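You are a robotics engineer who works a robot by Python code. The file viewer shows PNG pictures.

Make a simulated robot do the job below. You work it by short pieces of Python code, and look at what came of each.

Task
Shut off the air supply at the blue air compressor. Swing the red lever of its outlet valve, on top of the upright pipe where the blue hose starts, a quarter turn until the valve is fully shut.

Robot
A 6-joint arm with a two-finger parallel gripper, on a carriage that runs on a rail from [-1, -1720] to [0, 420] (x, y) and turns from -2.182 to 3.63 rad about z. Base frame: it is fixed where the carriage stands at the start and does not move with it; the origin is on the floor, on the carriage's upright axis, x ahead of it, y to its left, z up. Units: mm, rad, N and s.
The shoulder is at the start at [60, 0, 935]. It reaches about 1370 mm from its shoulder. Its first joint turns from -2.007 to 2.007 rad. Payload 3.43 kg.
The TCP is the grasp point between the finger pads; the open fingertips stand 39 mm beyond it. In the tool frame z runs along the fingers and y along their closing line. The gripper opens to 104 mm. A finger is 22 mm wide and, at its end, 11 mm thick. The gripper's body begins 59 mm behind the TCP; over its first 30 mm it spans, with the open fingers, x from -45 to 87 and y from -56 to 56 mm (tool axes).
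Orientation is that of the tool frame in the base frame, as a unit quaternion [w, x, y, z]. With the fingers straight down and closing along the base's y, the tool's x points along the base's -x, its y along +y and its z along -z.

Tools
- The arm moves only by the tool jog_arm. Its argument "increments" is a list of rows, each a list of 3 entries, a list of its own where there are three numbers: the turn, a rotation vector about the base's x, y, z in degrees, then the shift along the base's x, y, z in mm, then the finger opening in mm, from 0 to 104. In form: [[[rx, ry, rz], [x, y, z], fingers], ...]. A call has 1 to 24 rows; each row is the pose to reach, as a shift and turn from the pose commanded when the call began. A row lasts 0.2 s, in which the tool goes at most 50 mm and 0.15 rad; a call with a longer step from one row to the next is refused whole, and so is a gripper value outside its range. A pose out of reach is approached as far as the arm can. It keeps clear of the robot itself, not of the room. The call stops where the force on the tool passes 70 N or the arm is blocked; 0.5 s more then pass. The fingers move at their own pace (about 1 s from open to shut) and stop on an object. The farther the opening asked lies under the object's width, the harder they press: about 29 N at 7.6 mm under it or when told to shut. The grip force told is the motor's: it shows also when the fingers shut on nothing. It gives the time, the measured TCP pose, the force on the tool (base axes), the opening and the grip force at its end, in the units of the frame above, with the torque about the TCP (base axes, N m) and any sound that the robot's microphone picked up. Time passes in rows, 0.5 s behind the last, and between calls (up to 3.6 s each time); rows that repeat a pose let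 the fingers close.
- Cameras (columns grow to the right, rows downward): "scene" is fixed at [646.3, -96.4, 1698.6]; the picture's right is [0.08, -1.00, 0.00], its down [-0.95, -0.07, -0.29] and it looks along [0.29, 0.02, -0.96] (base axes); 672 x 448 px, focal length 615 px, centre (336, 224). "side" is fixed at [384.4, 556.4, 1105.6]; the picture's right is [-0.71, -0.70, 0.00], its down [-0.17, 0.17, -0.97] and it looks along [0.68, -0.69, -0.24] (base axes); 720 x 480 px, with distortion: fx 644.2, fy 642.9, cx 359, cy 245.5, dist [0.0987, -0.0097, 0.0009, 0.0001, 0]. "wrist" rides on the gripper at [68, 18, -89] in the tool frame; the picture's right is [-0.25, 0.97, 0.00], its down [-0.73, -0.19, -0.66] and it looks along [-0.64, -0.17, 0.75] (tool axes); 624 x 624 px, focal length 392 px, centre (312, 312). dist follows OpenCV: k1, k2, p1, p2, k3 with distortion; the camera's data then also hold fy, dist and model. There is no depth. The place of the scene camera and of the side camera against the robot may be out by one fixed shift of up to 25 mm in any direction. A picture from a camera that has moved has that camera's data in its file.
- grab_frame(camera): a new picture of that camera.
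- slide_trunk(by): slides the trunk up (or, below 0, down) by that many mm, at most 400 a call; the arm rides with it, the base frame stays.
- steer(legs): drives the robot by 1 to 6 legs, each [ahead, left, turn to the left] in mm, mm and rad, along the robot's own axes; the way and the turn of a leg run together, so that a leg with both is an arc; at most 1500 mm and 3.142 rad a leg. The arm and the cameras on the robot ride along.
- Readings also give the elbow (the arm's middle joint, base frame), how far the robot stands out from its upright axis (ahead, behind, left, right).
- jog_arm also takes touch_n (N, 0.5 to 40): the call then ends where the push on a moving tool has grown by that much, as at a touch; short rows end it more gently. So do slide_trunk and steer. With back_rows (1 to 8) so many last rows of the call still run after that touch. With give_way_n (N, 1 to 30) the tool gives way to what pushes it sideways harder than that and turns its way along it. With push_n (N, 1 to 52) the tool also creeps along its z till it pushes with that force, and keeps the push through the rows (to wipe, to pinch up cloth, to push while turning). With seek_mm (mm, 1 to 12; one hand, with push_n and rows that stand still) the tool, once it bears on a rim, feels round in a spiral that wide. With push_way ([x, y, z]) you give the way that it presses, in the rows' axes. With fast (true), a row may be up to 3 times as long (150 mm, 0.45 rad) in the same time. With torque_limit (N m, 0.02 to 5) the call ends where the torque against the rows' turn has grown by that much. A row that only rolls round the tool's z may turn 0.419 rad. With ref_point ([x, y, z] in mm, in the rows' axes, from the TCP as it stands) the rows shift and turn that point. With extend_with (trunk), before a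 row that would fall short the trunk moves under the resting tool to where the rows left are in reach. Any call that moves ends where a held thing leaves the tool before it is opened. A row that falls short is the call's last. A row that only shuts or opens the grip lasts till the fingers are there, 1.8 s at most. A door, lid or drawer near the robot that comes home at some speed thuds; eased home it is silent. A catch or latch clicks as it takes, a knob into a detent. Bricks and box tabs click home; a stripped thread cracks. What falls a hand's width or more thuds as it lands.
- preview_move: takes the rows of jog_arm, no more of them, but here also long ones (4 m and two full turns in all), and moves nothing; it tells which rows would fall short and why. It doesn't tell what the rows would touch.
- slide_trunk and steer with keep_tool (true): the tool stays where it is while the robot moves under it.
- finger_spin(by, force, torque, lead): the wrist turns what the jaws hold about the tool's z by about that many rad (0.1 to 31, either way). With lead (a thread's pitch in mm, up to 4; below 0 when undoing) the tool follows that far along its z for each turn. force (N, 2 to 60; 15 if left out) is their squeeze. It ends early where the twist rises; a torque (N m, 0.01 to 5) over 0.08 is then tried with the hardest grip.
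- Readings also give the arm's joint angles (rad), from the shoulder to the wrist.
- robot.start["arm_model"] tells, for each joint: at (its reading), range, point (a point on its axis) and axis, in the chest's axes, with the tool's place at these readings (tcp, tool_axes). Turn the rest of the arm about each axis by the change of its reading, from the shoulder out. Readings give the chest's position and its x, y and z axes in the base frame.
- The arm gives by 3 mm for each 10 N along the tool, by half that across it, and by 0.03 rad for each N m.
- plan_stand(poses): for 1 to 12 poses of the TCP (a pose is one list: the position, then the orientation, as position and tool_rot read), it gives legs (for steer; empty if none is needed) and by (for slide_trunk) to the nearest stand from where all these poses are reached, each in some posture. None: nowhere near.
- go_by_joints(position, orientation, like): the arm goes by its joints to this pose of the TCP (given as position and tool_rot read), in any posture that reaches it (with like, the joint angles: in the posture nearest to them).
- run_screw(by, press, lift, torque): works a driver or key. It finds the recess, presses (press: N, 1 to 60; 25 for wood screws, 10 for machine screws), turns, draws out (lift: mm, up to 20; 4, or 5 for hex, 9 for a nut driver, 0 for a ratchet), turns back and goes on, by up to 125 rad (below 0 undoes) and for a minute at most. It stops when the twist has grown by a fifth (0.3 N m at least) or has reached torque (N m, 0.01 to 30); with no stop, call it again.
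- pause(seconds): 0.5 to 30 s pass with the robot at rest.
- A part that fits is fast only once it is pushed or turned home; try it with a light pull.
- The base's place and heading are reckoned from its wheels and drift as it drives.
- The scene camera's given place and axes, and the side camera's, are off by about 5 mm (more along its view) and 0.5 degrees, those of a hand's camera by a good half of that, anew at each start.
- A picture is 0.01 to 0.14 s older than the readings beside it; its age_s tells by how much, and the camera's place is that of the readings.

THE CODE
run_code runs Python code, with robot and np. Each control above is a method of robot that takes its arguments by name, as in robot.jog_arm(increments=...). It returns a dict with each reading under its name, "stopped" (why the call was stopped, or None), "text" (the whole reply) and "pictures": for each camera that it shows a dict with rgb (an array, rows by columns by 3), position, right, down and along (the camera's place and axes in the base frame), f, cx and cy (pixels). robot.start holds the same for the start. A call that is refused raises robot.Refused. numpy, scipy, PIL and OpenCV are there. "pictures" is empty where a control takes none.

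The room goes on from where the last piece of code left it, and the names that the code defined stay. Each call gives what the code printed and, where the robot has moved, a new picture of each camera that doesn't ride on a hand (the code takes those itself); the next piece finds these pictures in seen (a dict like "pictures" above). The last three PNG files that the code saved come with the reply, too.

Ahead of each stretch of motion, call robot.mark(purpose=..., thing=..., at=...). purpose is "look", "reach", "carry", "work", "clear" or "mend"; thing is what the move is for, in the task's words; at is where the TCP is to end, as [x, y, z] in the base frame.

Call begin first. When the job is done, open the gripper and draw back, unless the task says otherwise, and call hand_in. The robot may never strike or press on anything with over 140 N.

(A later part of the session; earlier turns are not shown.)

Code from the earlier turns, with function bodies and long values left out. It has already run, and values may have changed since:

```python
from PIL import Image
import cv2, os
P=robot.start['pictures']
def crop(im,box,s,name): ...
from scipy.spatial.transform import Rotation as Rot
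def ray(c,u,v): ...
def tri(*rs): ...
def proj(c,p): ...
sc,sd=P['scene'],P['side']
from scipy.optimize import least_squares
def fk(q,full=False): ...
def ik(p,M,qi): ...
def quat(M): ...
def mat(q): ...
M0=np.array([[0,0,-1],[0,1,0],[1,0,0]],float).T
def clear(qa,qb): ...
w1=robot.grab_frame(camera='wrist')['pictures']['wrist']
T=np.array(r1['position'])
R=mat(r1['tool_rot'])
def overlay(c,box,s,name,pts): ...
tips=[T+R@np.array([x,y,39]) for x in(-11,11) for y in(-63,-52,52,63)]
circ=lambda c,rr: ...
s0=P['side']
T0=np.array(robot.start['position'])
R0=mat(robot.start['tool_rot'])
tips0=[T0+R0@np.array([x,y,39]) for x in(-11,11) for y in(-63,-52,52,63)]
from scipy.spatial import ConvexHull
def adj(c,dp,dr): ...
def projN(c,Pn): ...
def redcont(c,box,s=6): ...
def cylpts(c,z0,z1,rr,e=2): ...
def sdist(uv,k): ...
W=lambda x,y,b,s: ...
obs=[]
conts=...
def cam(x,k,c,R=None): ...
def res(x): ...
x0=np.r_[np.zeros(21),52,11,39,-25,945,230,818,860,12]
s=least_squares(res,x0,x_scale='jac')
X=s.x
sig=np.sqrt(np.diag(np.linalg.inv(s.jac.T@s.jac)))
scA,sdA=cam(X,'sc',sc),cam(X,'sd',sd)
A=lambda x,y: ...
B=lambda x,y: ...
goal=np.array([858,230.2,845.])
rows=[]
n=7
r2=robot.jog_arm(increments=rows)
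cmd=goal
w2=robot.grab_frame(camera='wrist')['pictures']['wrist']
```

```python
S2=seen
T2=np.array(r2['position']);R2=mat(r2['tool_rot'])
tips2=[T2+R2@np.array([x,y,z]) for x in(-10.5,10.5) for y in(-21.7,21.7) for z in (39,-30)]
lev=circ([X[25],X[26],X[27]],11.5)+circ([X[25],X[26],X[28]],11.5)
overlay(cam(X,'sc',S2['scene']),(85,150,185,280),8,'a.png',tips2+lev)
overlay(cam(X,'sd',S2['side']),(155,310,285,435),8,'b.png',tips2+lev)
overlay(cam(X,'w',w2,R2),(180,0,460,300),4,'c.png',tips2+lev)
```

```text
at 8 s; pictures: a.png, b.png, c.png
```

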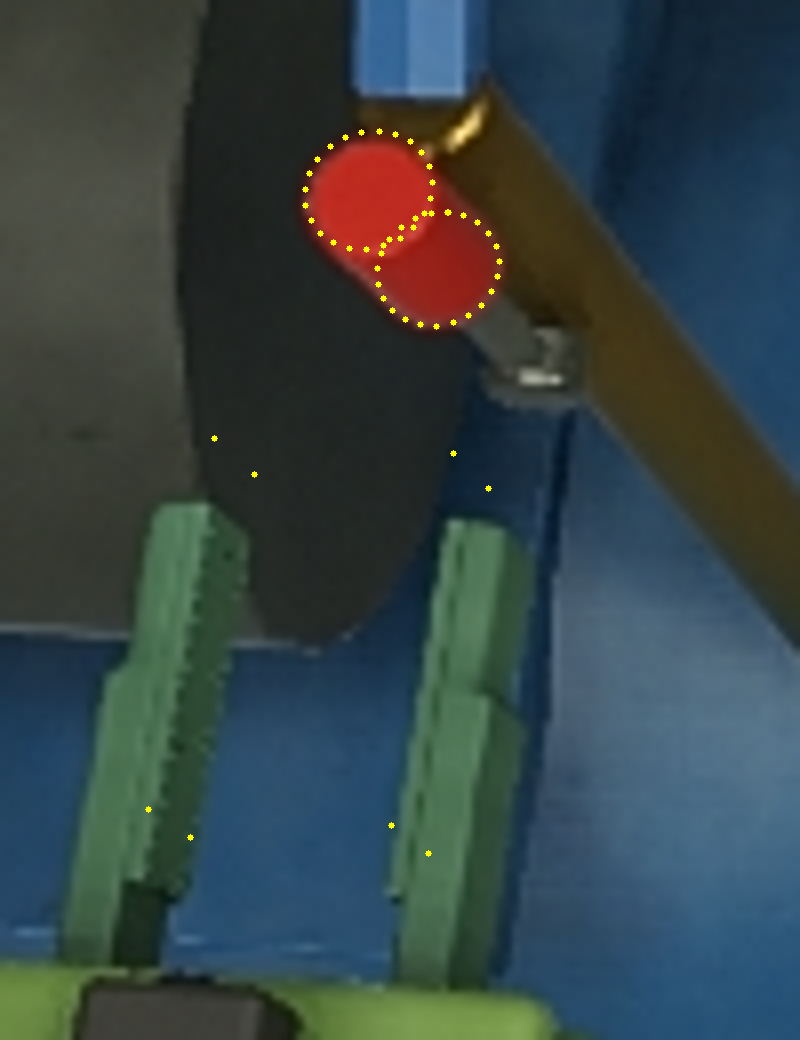

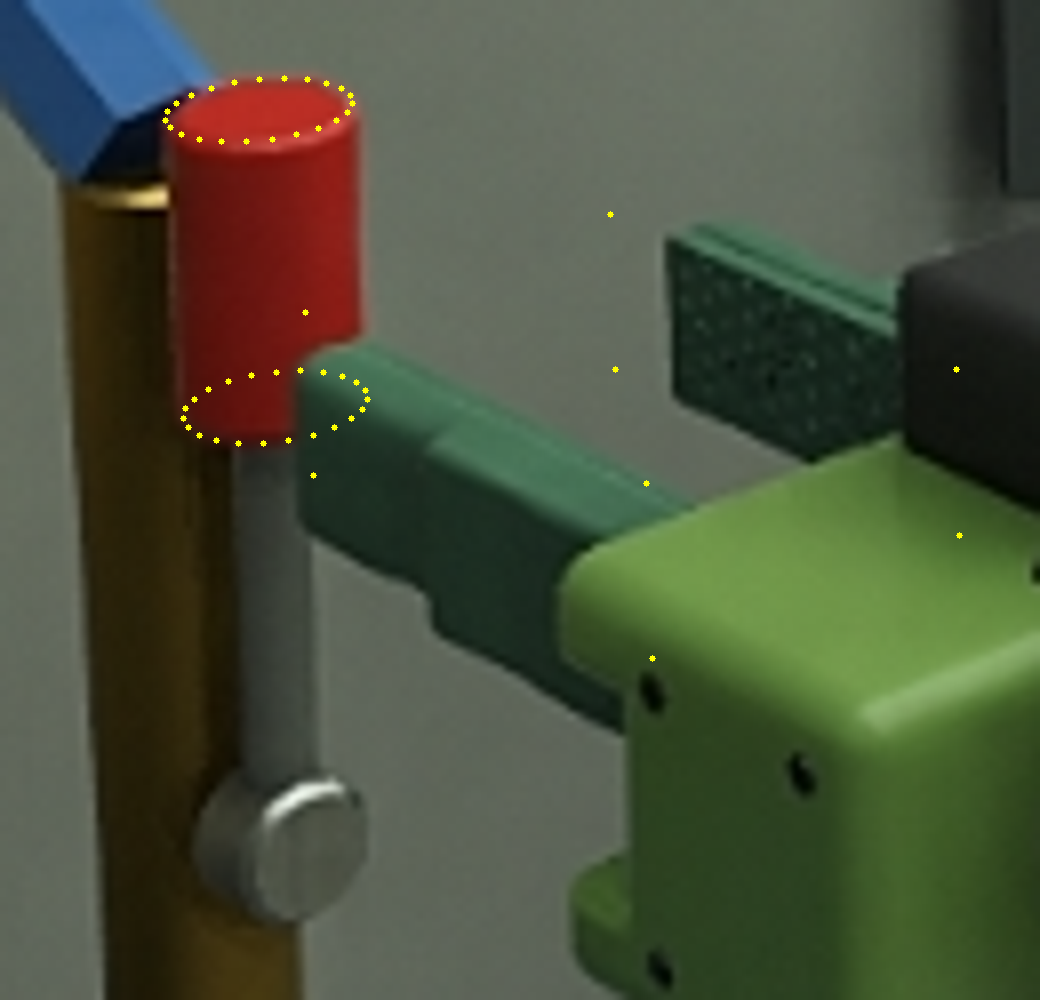

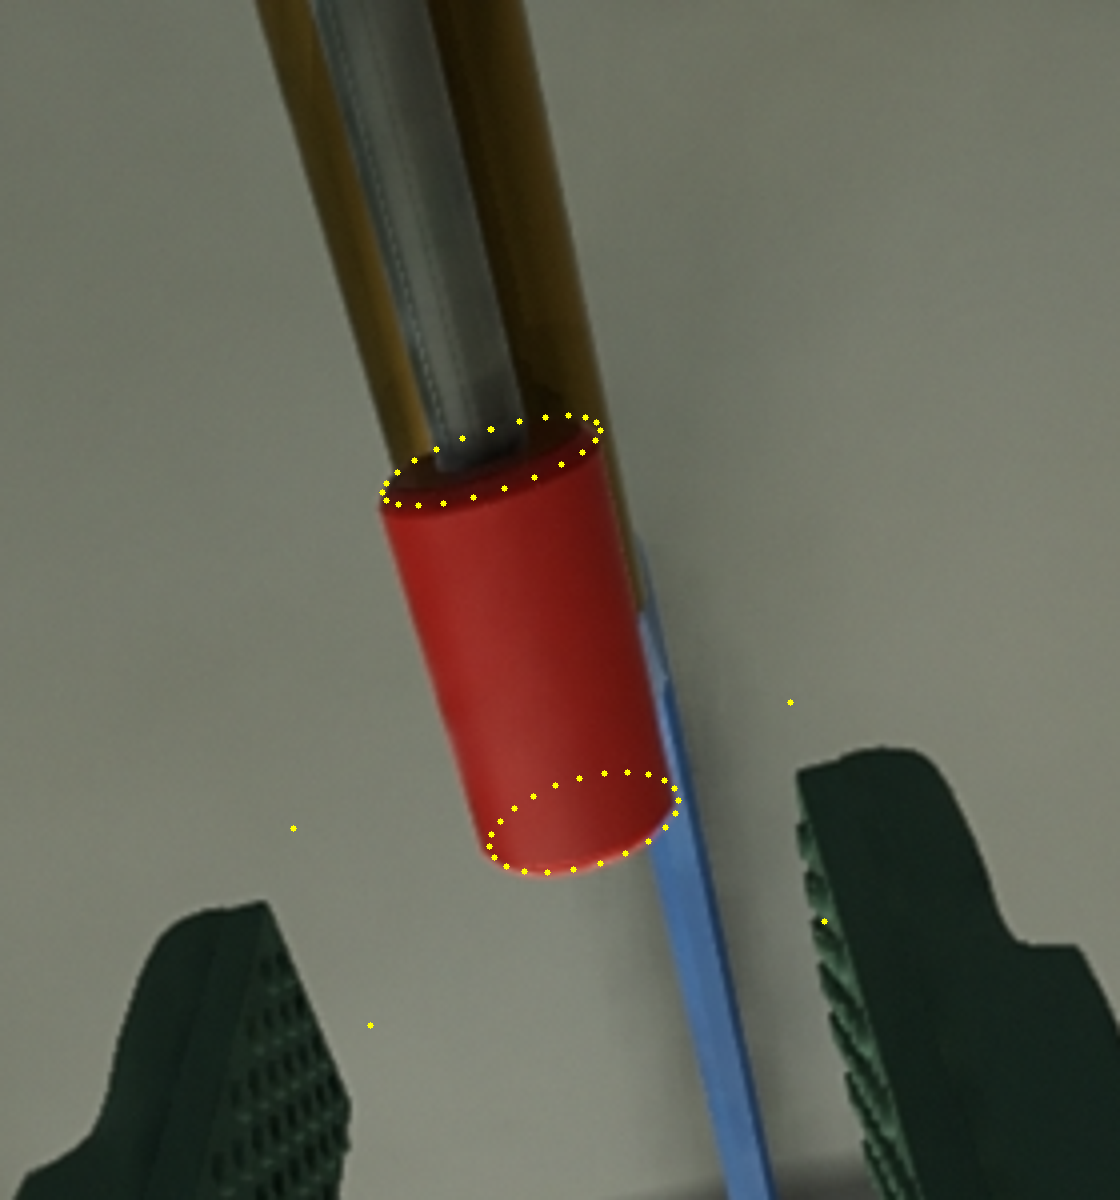

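```python
obs2=[]
for sy,sx,uv in[(-1,1,(266,900)),(-1,-1,(352,1103)),(1,1,(796,771))]:obs2.append(('w',w2,T2,R2,sy,sx,W(*uv,(180,0),4),1.2))
for sy,sx,uv in[(1,-1,(208,502)),(1,1,(250,540)),(-1,-1,(447,519))]:obs2.append(('sc',sc,T2,R2,sy,sx,W(*uv,(85,150),8),.6))
for sy,sx,uv in[(-1,-1,(665,240)),(-1,1,(672,397)),(1,-1,(365,342))]:obs2.append(('sd',sd,T2,R2,sy,sx,W(*uv,(155,310),8),.6))
conts.append(('w',w2,R2,redcont(w2,(260,90,365,230))))
pipeobs=[('w',w2,R2,[W(x,y,(180,0),4) for x,y in[(258,5),(392,462),(523,5),(603,400),(636,550)]]),
 ('w',w1,R,[W(x,y,(400,0),5) for x,y in[(111,5),(128,300)]]),
 ('sd',sd,None,[W(x,y,(155,310),8) for x,y in[(62,220),(105,980),(303,980)]]),
 ('sc',sc,None,[W(x,y,(100,130),8) for x,y in[(385,258),(780,785),(692,822),(480,578)]])]
def res2(x):
    o=[res(x)]
    for k,c,T_,R_,sy,sx,uv,sg in obs2:
        p=T_+R_@np.array([sx*x[22],sy*x[30],x[31]])
        o.append((projN(cam(x,k,c,R_),p)[0]-uv)/sg)
    for k,c,R_,L in pipeobs:
        cc=cam(x,k,c,R_)
        for uv in L:
            p,d=ray(cc,*uv);n=np.array([-d[1],d[0]]);n/=np.linalg.norm(n)
            o.append([(abs((x[32:34]-p[:2])@n)-x[34])/.6])
    return np.concatenate(o)
s=least_squares(res2,np.r_[X,21.7,27,970,230,12.5],x_scale='jac');X=s.x
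sig=np.sqrt(np.diag(np.linalg.inv(s.jac.T@s.jac)))
print(s.cost,X[21:],'\n',sig[21:]);print(s.fun[-32:])
scA,sdA=cam(X,'sc',sc),cam(X,'sd',sd)
print('hub face',tri(ray(scA,*W(533,392,(85,150),8)),ray(sdA,*W(311,849,(155,310),8))))
def onz(c,uv,z):
    o,d=ray(c,*uv);return o+d*((z-o[2])/d[2])
for a,b,z in[((180,138),(590,163),0),((0,45.3),(121,52.5),750),((0,86.5),(114,95),750),((5,263),(145,270.5),450)]:
    pa,pb=onz(scA,a,z),onz(scA,b,z);print(pa,pb,np.degrees(np.arctan2(pb[0]-pa[0],pa[1]-pb[1])))
```

```text
82.22672747489739 [ 52.87  10.47  39.14 -29.7  942.97 229.54 824.95 864.73  11.38  21.49
  26.41 968.2  229.92  12.4 ] 
 [0.23 0.12 0.62 0.71 0.78 0.19 0.29 0.31 0.07 0.2  0.76 1.05 0.28 0.17]
[ 1.61  0.33  1.48  0.32  1.84 -0.53 -0.54  0.11 -0.91 -0.62 -0.78 -0.05
  0.1   0.7  -0.18  0.94 -0.89  0.38 -0.31  0.36  0.58 -0.15  0.02  0.44
  0.8  -0.1   0.69  0.25  0.   -1.62 -1.31  0.34]
hub face (array([940.5 , 229.22, 762.69]), [0.19776939191139434, 0.19776939191127138])
[1385.47  436.26    0.  ] [1394.73 -788.82    0.  ] 0.43293509519050977
[1208.36  545.53  750.  ] [1209.7   330.56  750.  ] 0.3573487360828223
[1128.26  526.7   750.  ] [1126.54  327.99  750.  ] -0.49599303016469143
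[879.87 617.04 450.  ] [885.54 324.69 450.  ] 1.1108316502617137
at 8 s; pictures: none, as the robot has not moved
```

```python
goal=np.array([929.5,229.4,845.])
rows=[];n=6
for i in range(1,n+1):
    t=i/n;e=t*t*(3-2*t)
    rows.append([[0,0,0],((goal-cmd)*e).tolist(),42. if i<n-1 else 38.])
rows.append([[0,0,0],(goal-cmd).tolist(),10.])
robot.mark(purpose='reach',thing='red lever of the outlet valve',at=goal.tolist())
r3=robot.jog_arm(increments=rows);print(r3['text']);cmd=goal
w3=robot.grab_frame(camera='wrist')['pictures']['wrist']
Image.fromarray(w3['rgb']).save('c.png')
crop(robot.grab_frame(camera='scene')['pictures']['scene']['rgb'],(95,140,195,240),9,'a.png')
crop(robot.grab_frame(camera='side')['pictures']['side']['rgb'],(140,300,270,440),7,'b.png')
```

```text
t: 10.4
position: [930.6, 230.7, 842.9]
tool_rot: [0.708, 0.0, 0.707, 0.0]
ft_force: [0.9, -0.3, -0.4]
moment: [0.0, 0.03, 0.04]
gripper_width: 24.0
grip_force: 28.6
joint angles: [-0.337, 0.958, 0.0, 2.058, 0.34, -1.454, -0.042]
elbow: [619.9, 195.5, 1294.8]
joints allow a turn about the tool's z of: [2.967, -2.967]
trunk travel left (down, up): [-550.0, 440.0]
robot x, y, heading: [0.2, 4.3, 0.002]
stands out: [955.0, 337.0, 650.0, 1950.0]
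chest position: [-0.3, -0.1, 935.0]
chest axes: [[1.0, 0.0, 0.0], [0.0, 1.0, 0.0], [0.0, 0.0, 1.0]]
at 10 s; pictures: scene, side, c.png, a.png, b.png
```

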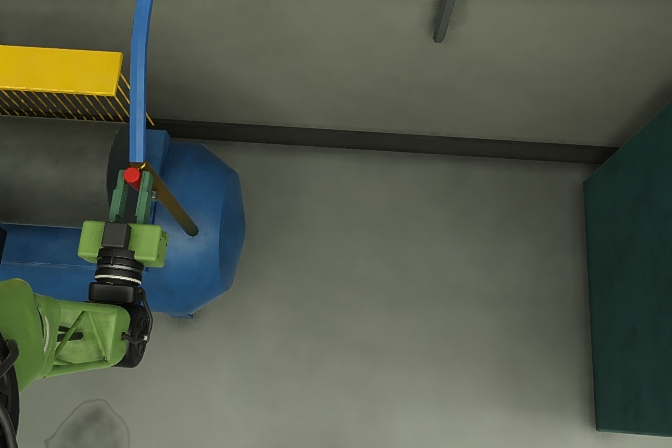

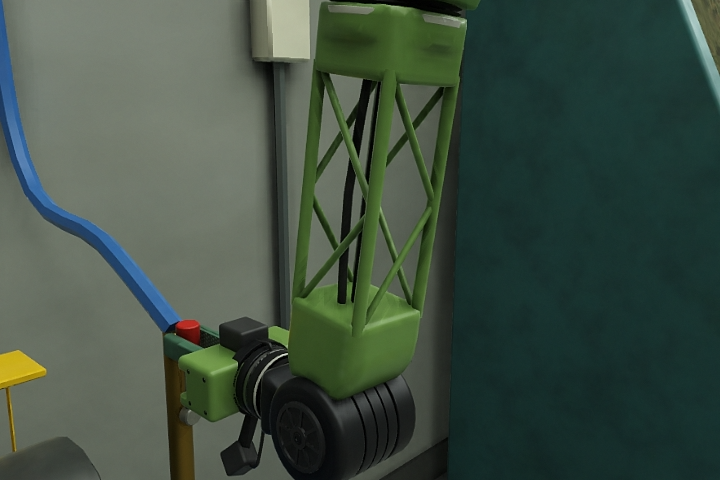

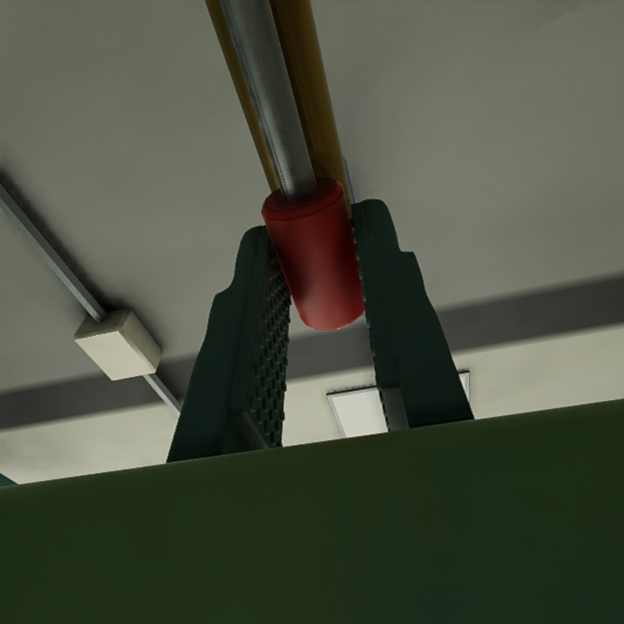

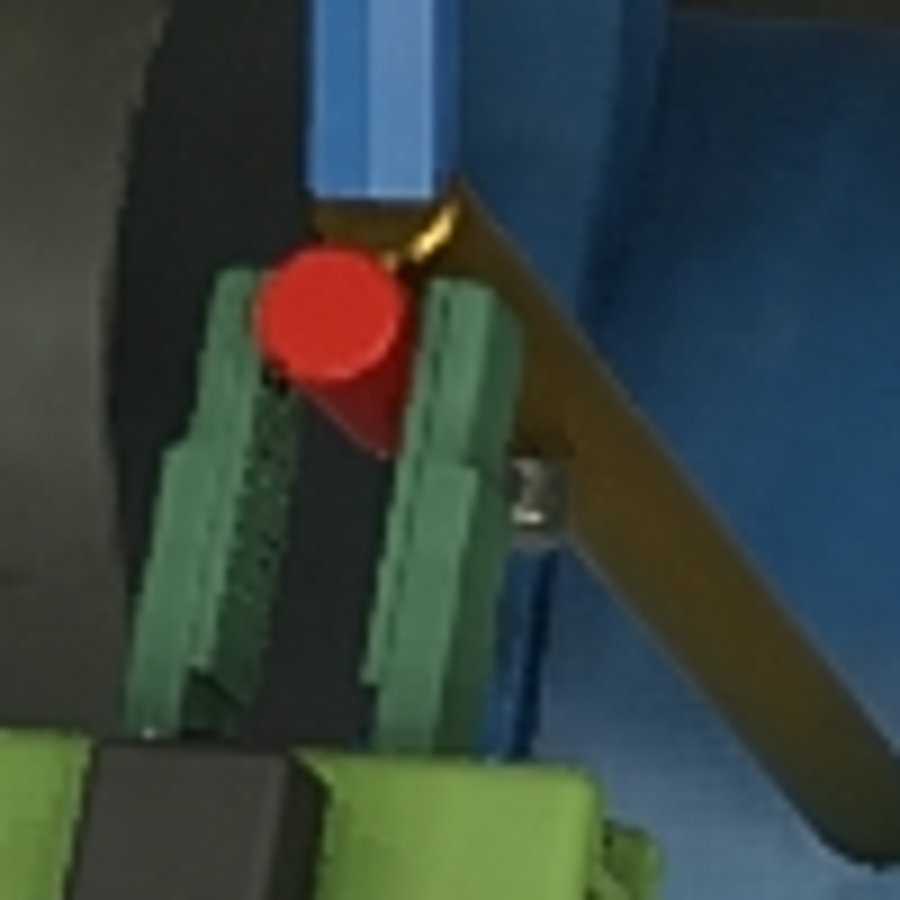

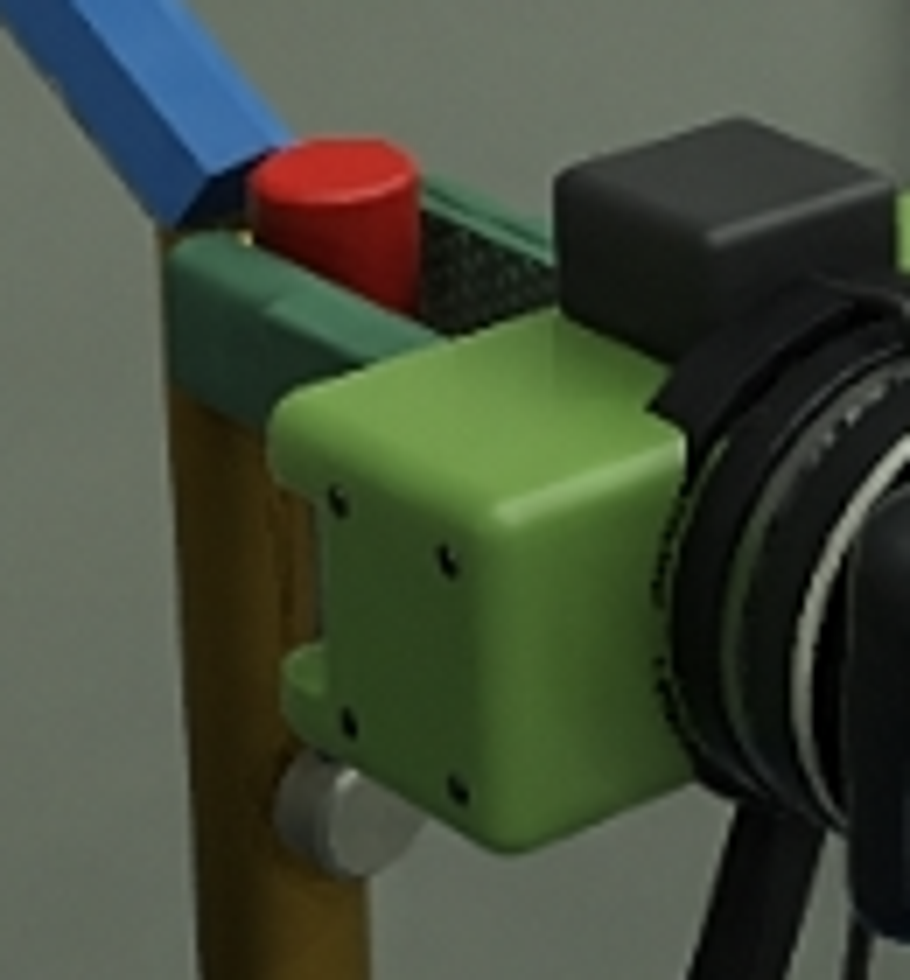

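```python
print('lever top',onz(scA,W(328,312,(95,140),9),864.7))
print('tip R',onz(scA,W(428,278,(95,140),9),853.4),'tip L',onz(scA,W(245,267,(95,140),9),853.4))
T3=np.array(r3['position']);R3=mat(r3['tool_rot']);wc=cam(X,'w',w3,R3)
for uv in[(265,225),(352,203.5)]:print(onz(wc,uv,842.9-10.5))
C=circ([X[25],X[26],X[27]],11.5)+circ([X[25],X[26],X[28]],11.5)
overlay(wc,(220,130,420,350),5,'c.png',C+circ([X[32],X[33],832.4],12.4))
```

```text
lever top [942.08 229.2  864.7 ]
tip R [953.29 218.29 853.4 ] tip L [953.  248.4 853.4]
[951.2  213.52 832.4 ]
[951.03 240.86 832.4 ]
at 10 s; pictures: c.png
```

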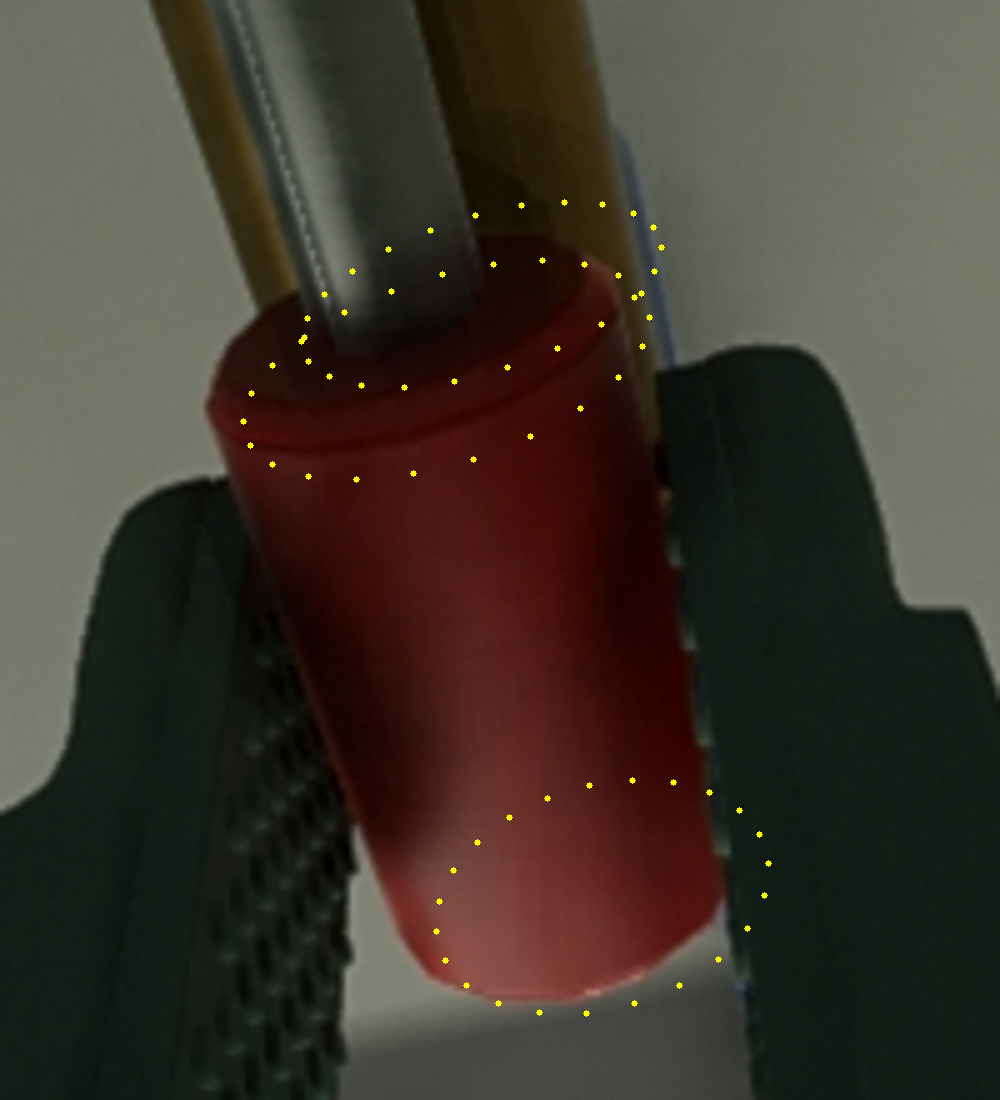

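```python
hubv=np.array([0,0.5,81.0])   # TCP minus hub axis
def arc(a):
    return (Rot.from_rotvec([np.radians(a),0,0]).as_matrix()-np.eye(3))@hubv
angs=[1.5,3.5,6,9]+list(np.arange(13,82,4.))+[83.5,85]
print(len(angs))
rows=[[[float(a),0,0],arc(a).tolist(),10.] for a in angs]
robot.mark(purpose='work',thing='red lever of the outlet valve',at=(T3+arc(90)).tolist())
r4=robot.jog_arm(increments=rows,touch_n=30);print(r4['text'])
print('roll',Rot.from_matrix(mat(r4['tool_rot'])@M0.T).as_rotvec(degrees=True))
w4=robot.grab_frame(camera='wrist')['pictures']['wrist']
Image.fromarray(w4['rgb']).save('c.png')
```

```text
24
t: 16.1
position: [930.7, 146.7, 770.9]
tool_rot: [0.527, 0.476, 0.524, 0.471]
ft_force: [-0.7, -3.7, 0.8]
moment: [-0.52, -0.03, -0.04]
gripper_width: 24.3
grip_force: 28.7
joint angles: [-0.223, 1.061, 0.0, 2.079, 0.23, -1.566, 1.466]
elbow: [666.3, 137.6, 1230.6]
joints allow a turn about the tool's z of: [1.396, -4.363]
trunk travel left (down, up): [-550.0, 440.0]
robot x, y, heading: [0.2, 4.3, 0.002]
stands out: [955.0, 337.0, 650.0, 1950.0]
chest position: [-0.3, -0.2, 935.0]
chest axes: [[1.0, 0.0, -0.0001], [0.0, 1.0, 0.0001], [0.0001, -0.0001, 1.0]]
roll [84.04 -0.27 -0.44]
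at 16 s; pictures: scene, side, c.png
```

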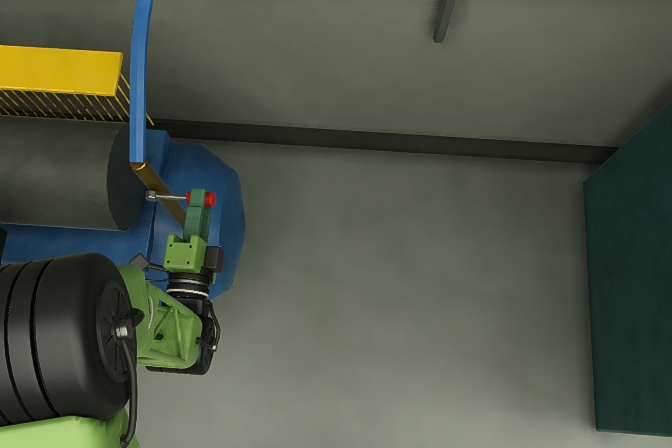

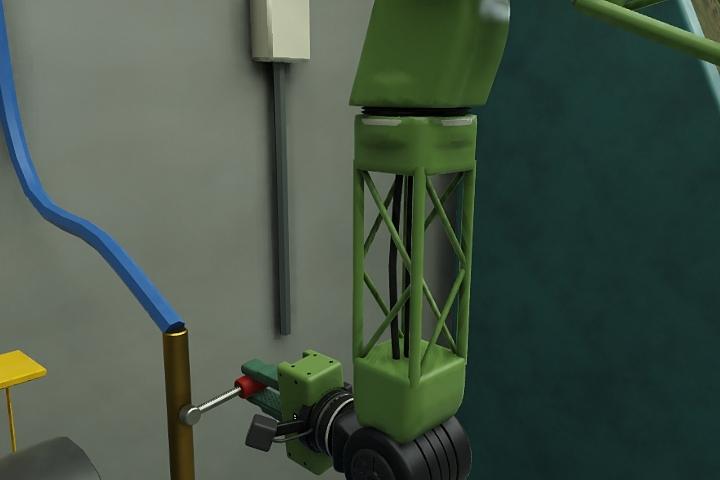

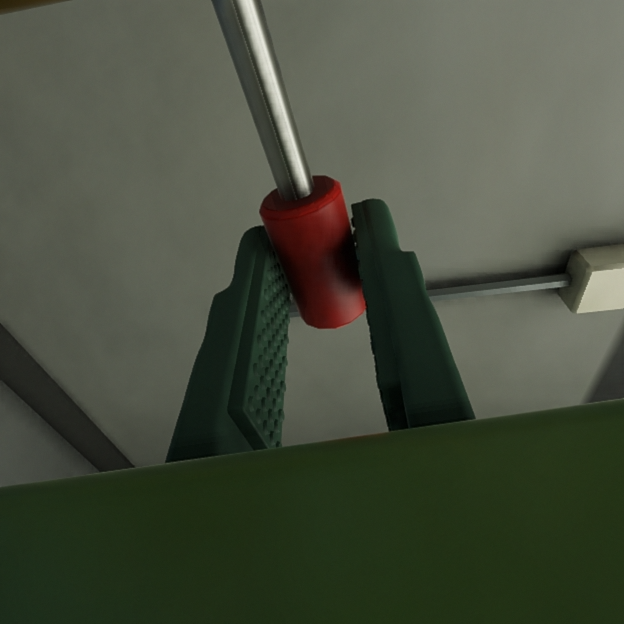

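```python
S4=seen
hubc=np.array([943,229.5,762.5])
def levpts(a):
    Q=Rot.from_rotvec([np.radians(a),0,0]).as_matrix()
    return [hubc+Q@np.array([0,0,z]) for z in np.linspace(0,102,18)]
overlay(cam(X,'sd',S4['side']),(165,350,285,440),8,'b.png',levpts(84)+levpts(90))
overlay(cam(X,'sc',S4['scene']),(135,170,235,230),9,'a.png',levpts(84))
```

```text
at 16 s; pictures: b.png, a.png
```

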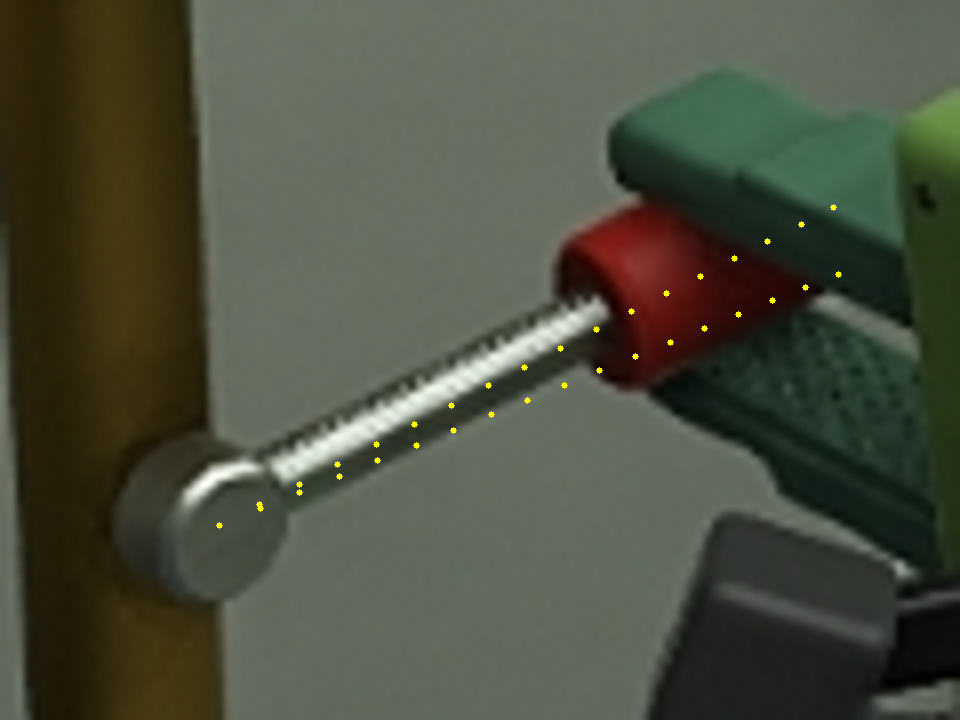

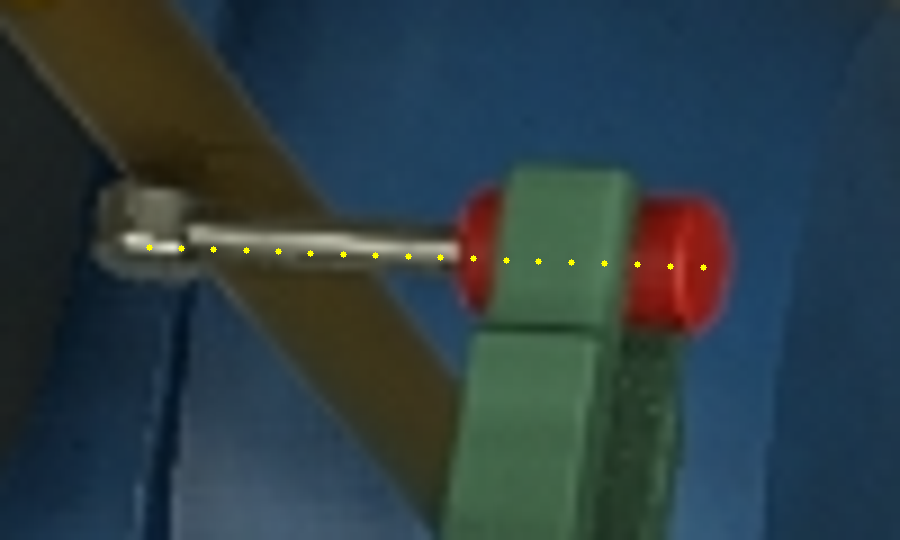

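```python
angs=np.arange(86.2,98,1.2)
rows=[[[float(a-85),0,0],(arc(a)-arc(85)).tolist(),10.] for a in angs]
robot.mark(purpose='work',thing='red lever of the outlet valve',at=[930.7,146.5,761])
r5=robot.jog_arm(increments=rows,touch_n=12);print(r5['text'])
print('roll',Rot.from_matrix(mat(r5['tool_rot'])@M0.T).as_rotvec(degrees=True))
w5=robot.grab_frame(camera='wrist')['pictures']['wrist']
Image.fromarray(w5['rgb']).save('c.png')
hubc=np.array([945,229.5,763])
overlay(cam(X,'sd',robot.grab_frame(camera='side')['pictures']['side']),(165,350,285,440),8,'b.png',levpts(90))
```

```text
t: 18.7
position: [929.7, 147.4, 758.7]
tool_rot: [0.486, 0.518, 0.478, 0.517]
ft_force: [0.3, -1.4, 1.3]
moment: [-0.64, -0.06, -0.17]
gripper_width: 25.9
grip_force: 28.5
joint angles: [-0.223, 1.08, 0.0, 2.072, 0.23, -1.587, 1.644]
elbow: [677.4, 139.3, 1219.6]
joints allow a turn about the tool's z of: [1.222, -4.538]
trunk travel left (down, up): [-550.0, 440.0]
robot x, y, heading: [0.2, 4.3, 0.002]
stands out: [955.0, 338.0, 650.0, 1950.0]
chest position: [-0.4, -0.1, 934.9]
chest axes: [[1.0, 0.0, 0.0001], [0.0, 1.0, 0.0], [-0.0001, 0.0, 1.0]]
stopped in row 10: the force on the tool changed by as much as was asked; the commanded pose now lies on the row's line, as far along as the tool got
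roll [94.07 -0.73 -0.09]
at 19 s; pictures: scene, side, c.png, b.png
```

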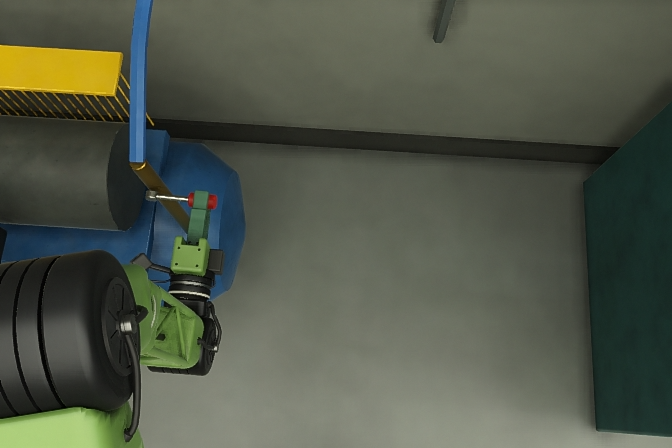

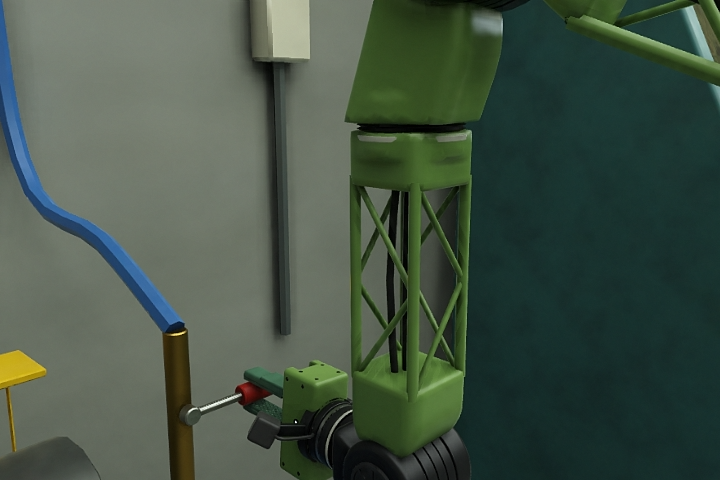

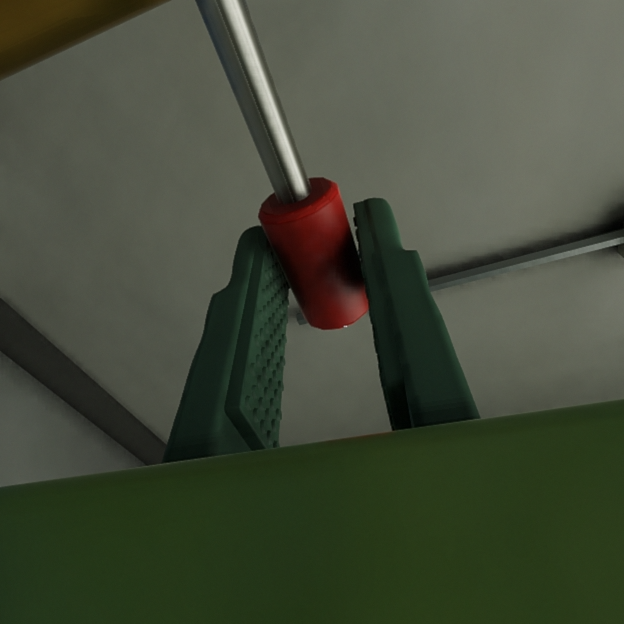

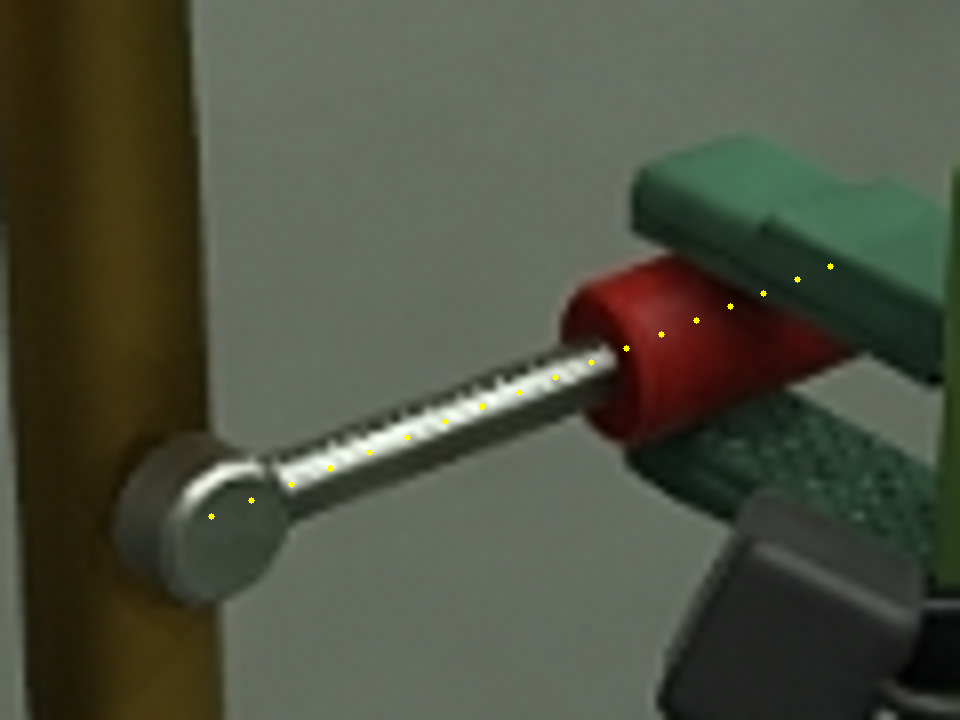

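```python
rows=[[[0,0,0],[0,0,0],50.]]
n=7
for i in range(1,n+1):
    t=i/n;e=t*t*(3-2*t)
    rows.append([[0,0,0],[-130*e,0,0],float(min(104,50+12*i))])
robot.mark(purpose='clear',thing='red lever of the outlet valve',at=[799.7,147.4,758.7])
r6=robot.jog_arm(increments=rows);print(r6['text'])
w6=robot.grab_frame(camera='wrist')['pictures']['wrist']
Image.fromarray(w6['rgb']).save('c.png')
fs=robot.grab_frame(camera='side')['pictures']['side'];fc=robot.grab_frame(camera='scene')['pictures']['scene']
overlay(cam(X,'sd',fs),(165,350,285,440),8,'b.png',levpts(90))
kk=[(cam(X,'sd',fs),redcont(fs,(225,370,290,420))),(cam(X,'sc',fc),redcont(fc,(178,185,230,220)))]
C0=cylpts([0,0],X[27]-763,X[28]-763,X[29])
def f(p):
    C=np.array([p[1],229.5,763])+C0@Rot.from_rotvec([p[0],0,0]).as_matrix().T
    return np.concatenate([sdist(projN(c,C),k) for c,k in kk])
s=least_squares(f,[1.57,943],loss='soft_l1');print('lever angle',np.degrees(s.x[0]),s.x[1],np.std(s.fun))
```

```text
t: 21.2
position: [799.8, 148.5, 758.1]
tool_rot: [0.473, 0.525, 0.476, 0.523]
ft_force: [1.1, 0.3, 0.0]
moment: [0.02, 0.03, -0.01]
gripper_width: 103.5
grip_force: 0.0
joint angles: [-0.276, 1.087, 0.0, 2.344, 0.284, -1.845, 1.749]
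elbow: [669.4, 172.1, 1215.2]
joints allow a turn about the tool's z of: [1.222, -4.712]
trunk travel left (down, up): [-550.0, 440.0]
robot x, y, heading: [0.2, 4.3, 0.002]
stands out: [839.0, 337.0, 650.0, 1950.0]
chest position: [-0.3, -0.1, 935.0]
chest axes: [[1.0, 0.0, 0.0], [0.0, 1.0, 0.0], [0.0, 0.0, 1.0]]
lever angle 90.17970959751803 942.7901201249173 1.0977010529453308
at 21 s; pictures: scene, side, c.png, b.png
```

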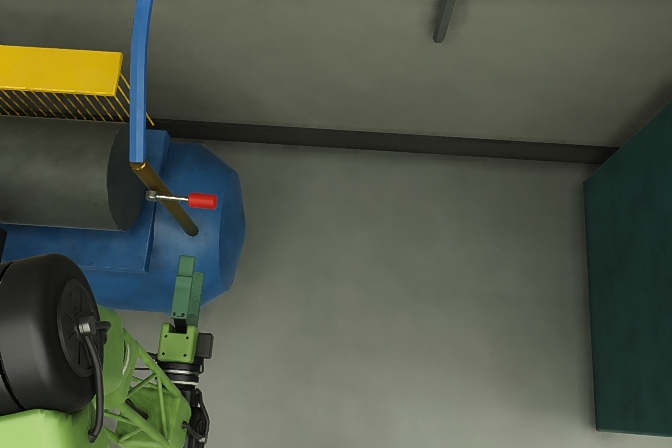

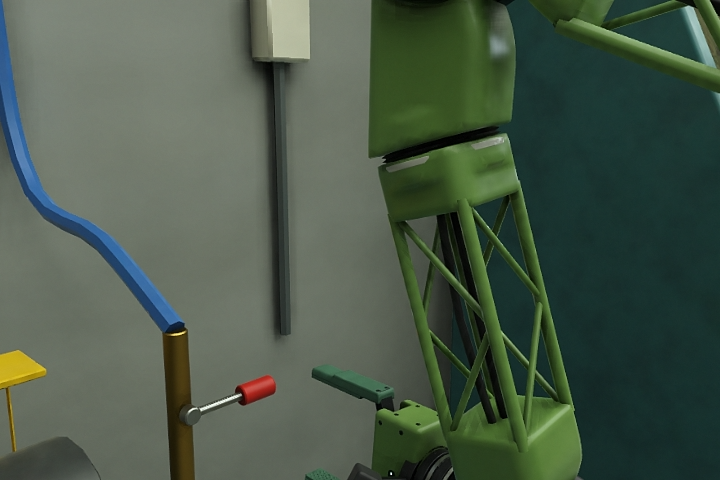

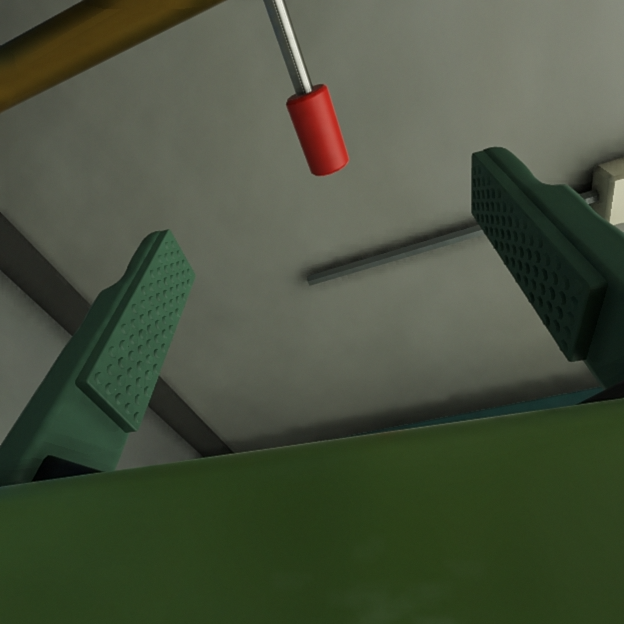

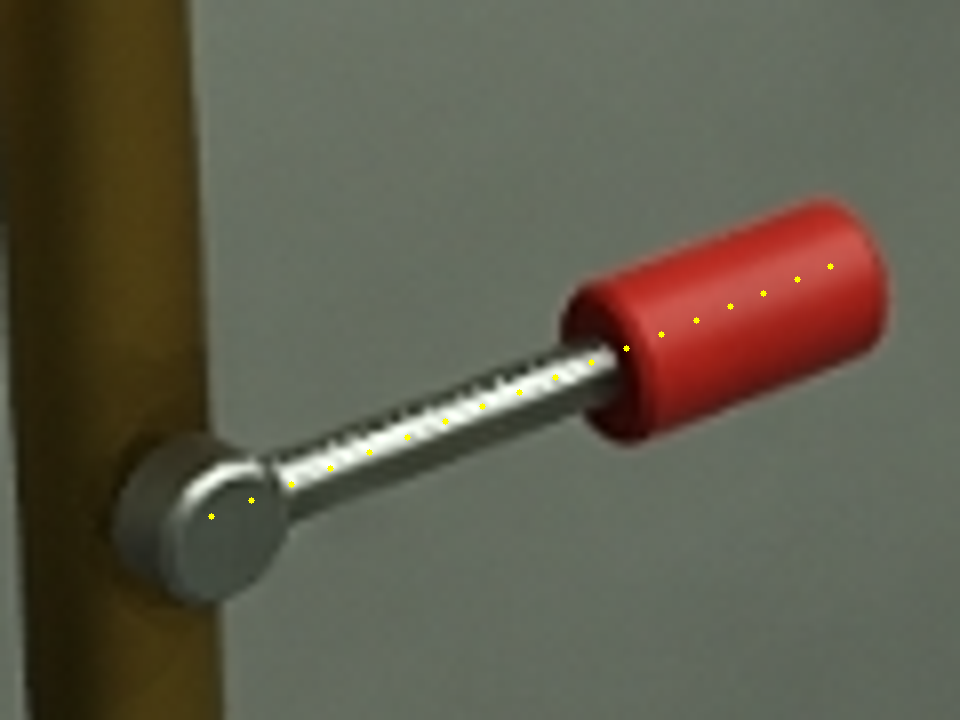

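Request:
hand_in()

```text
Handed in.
```

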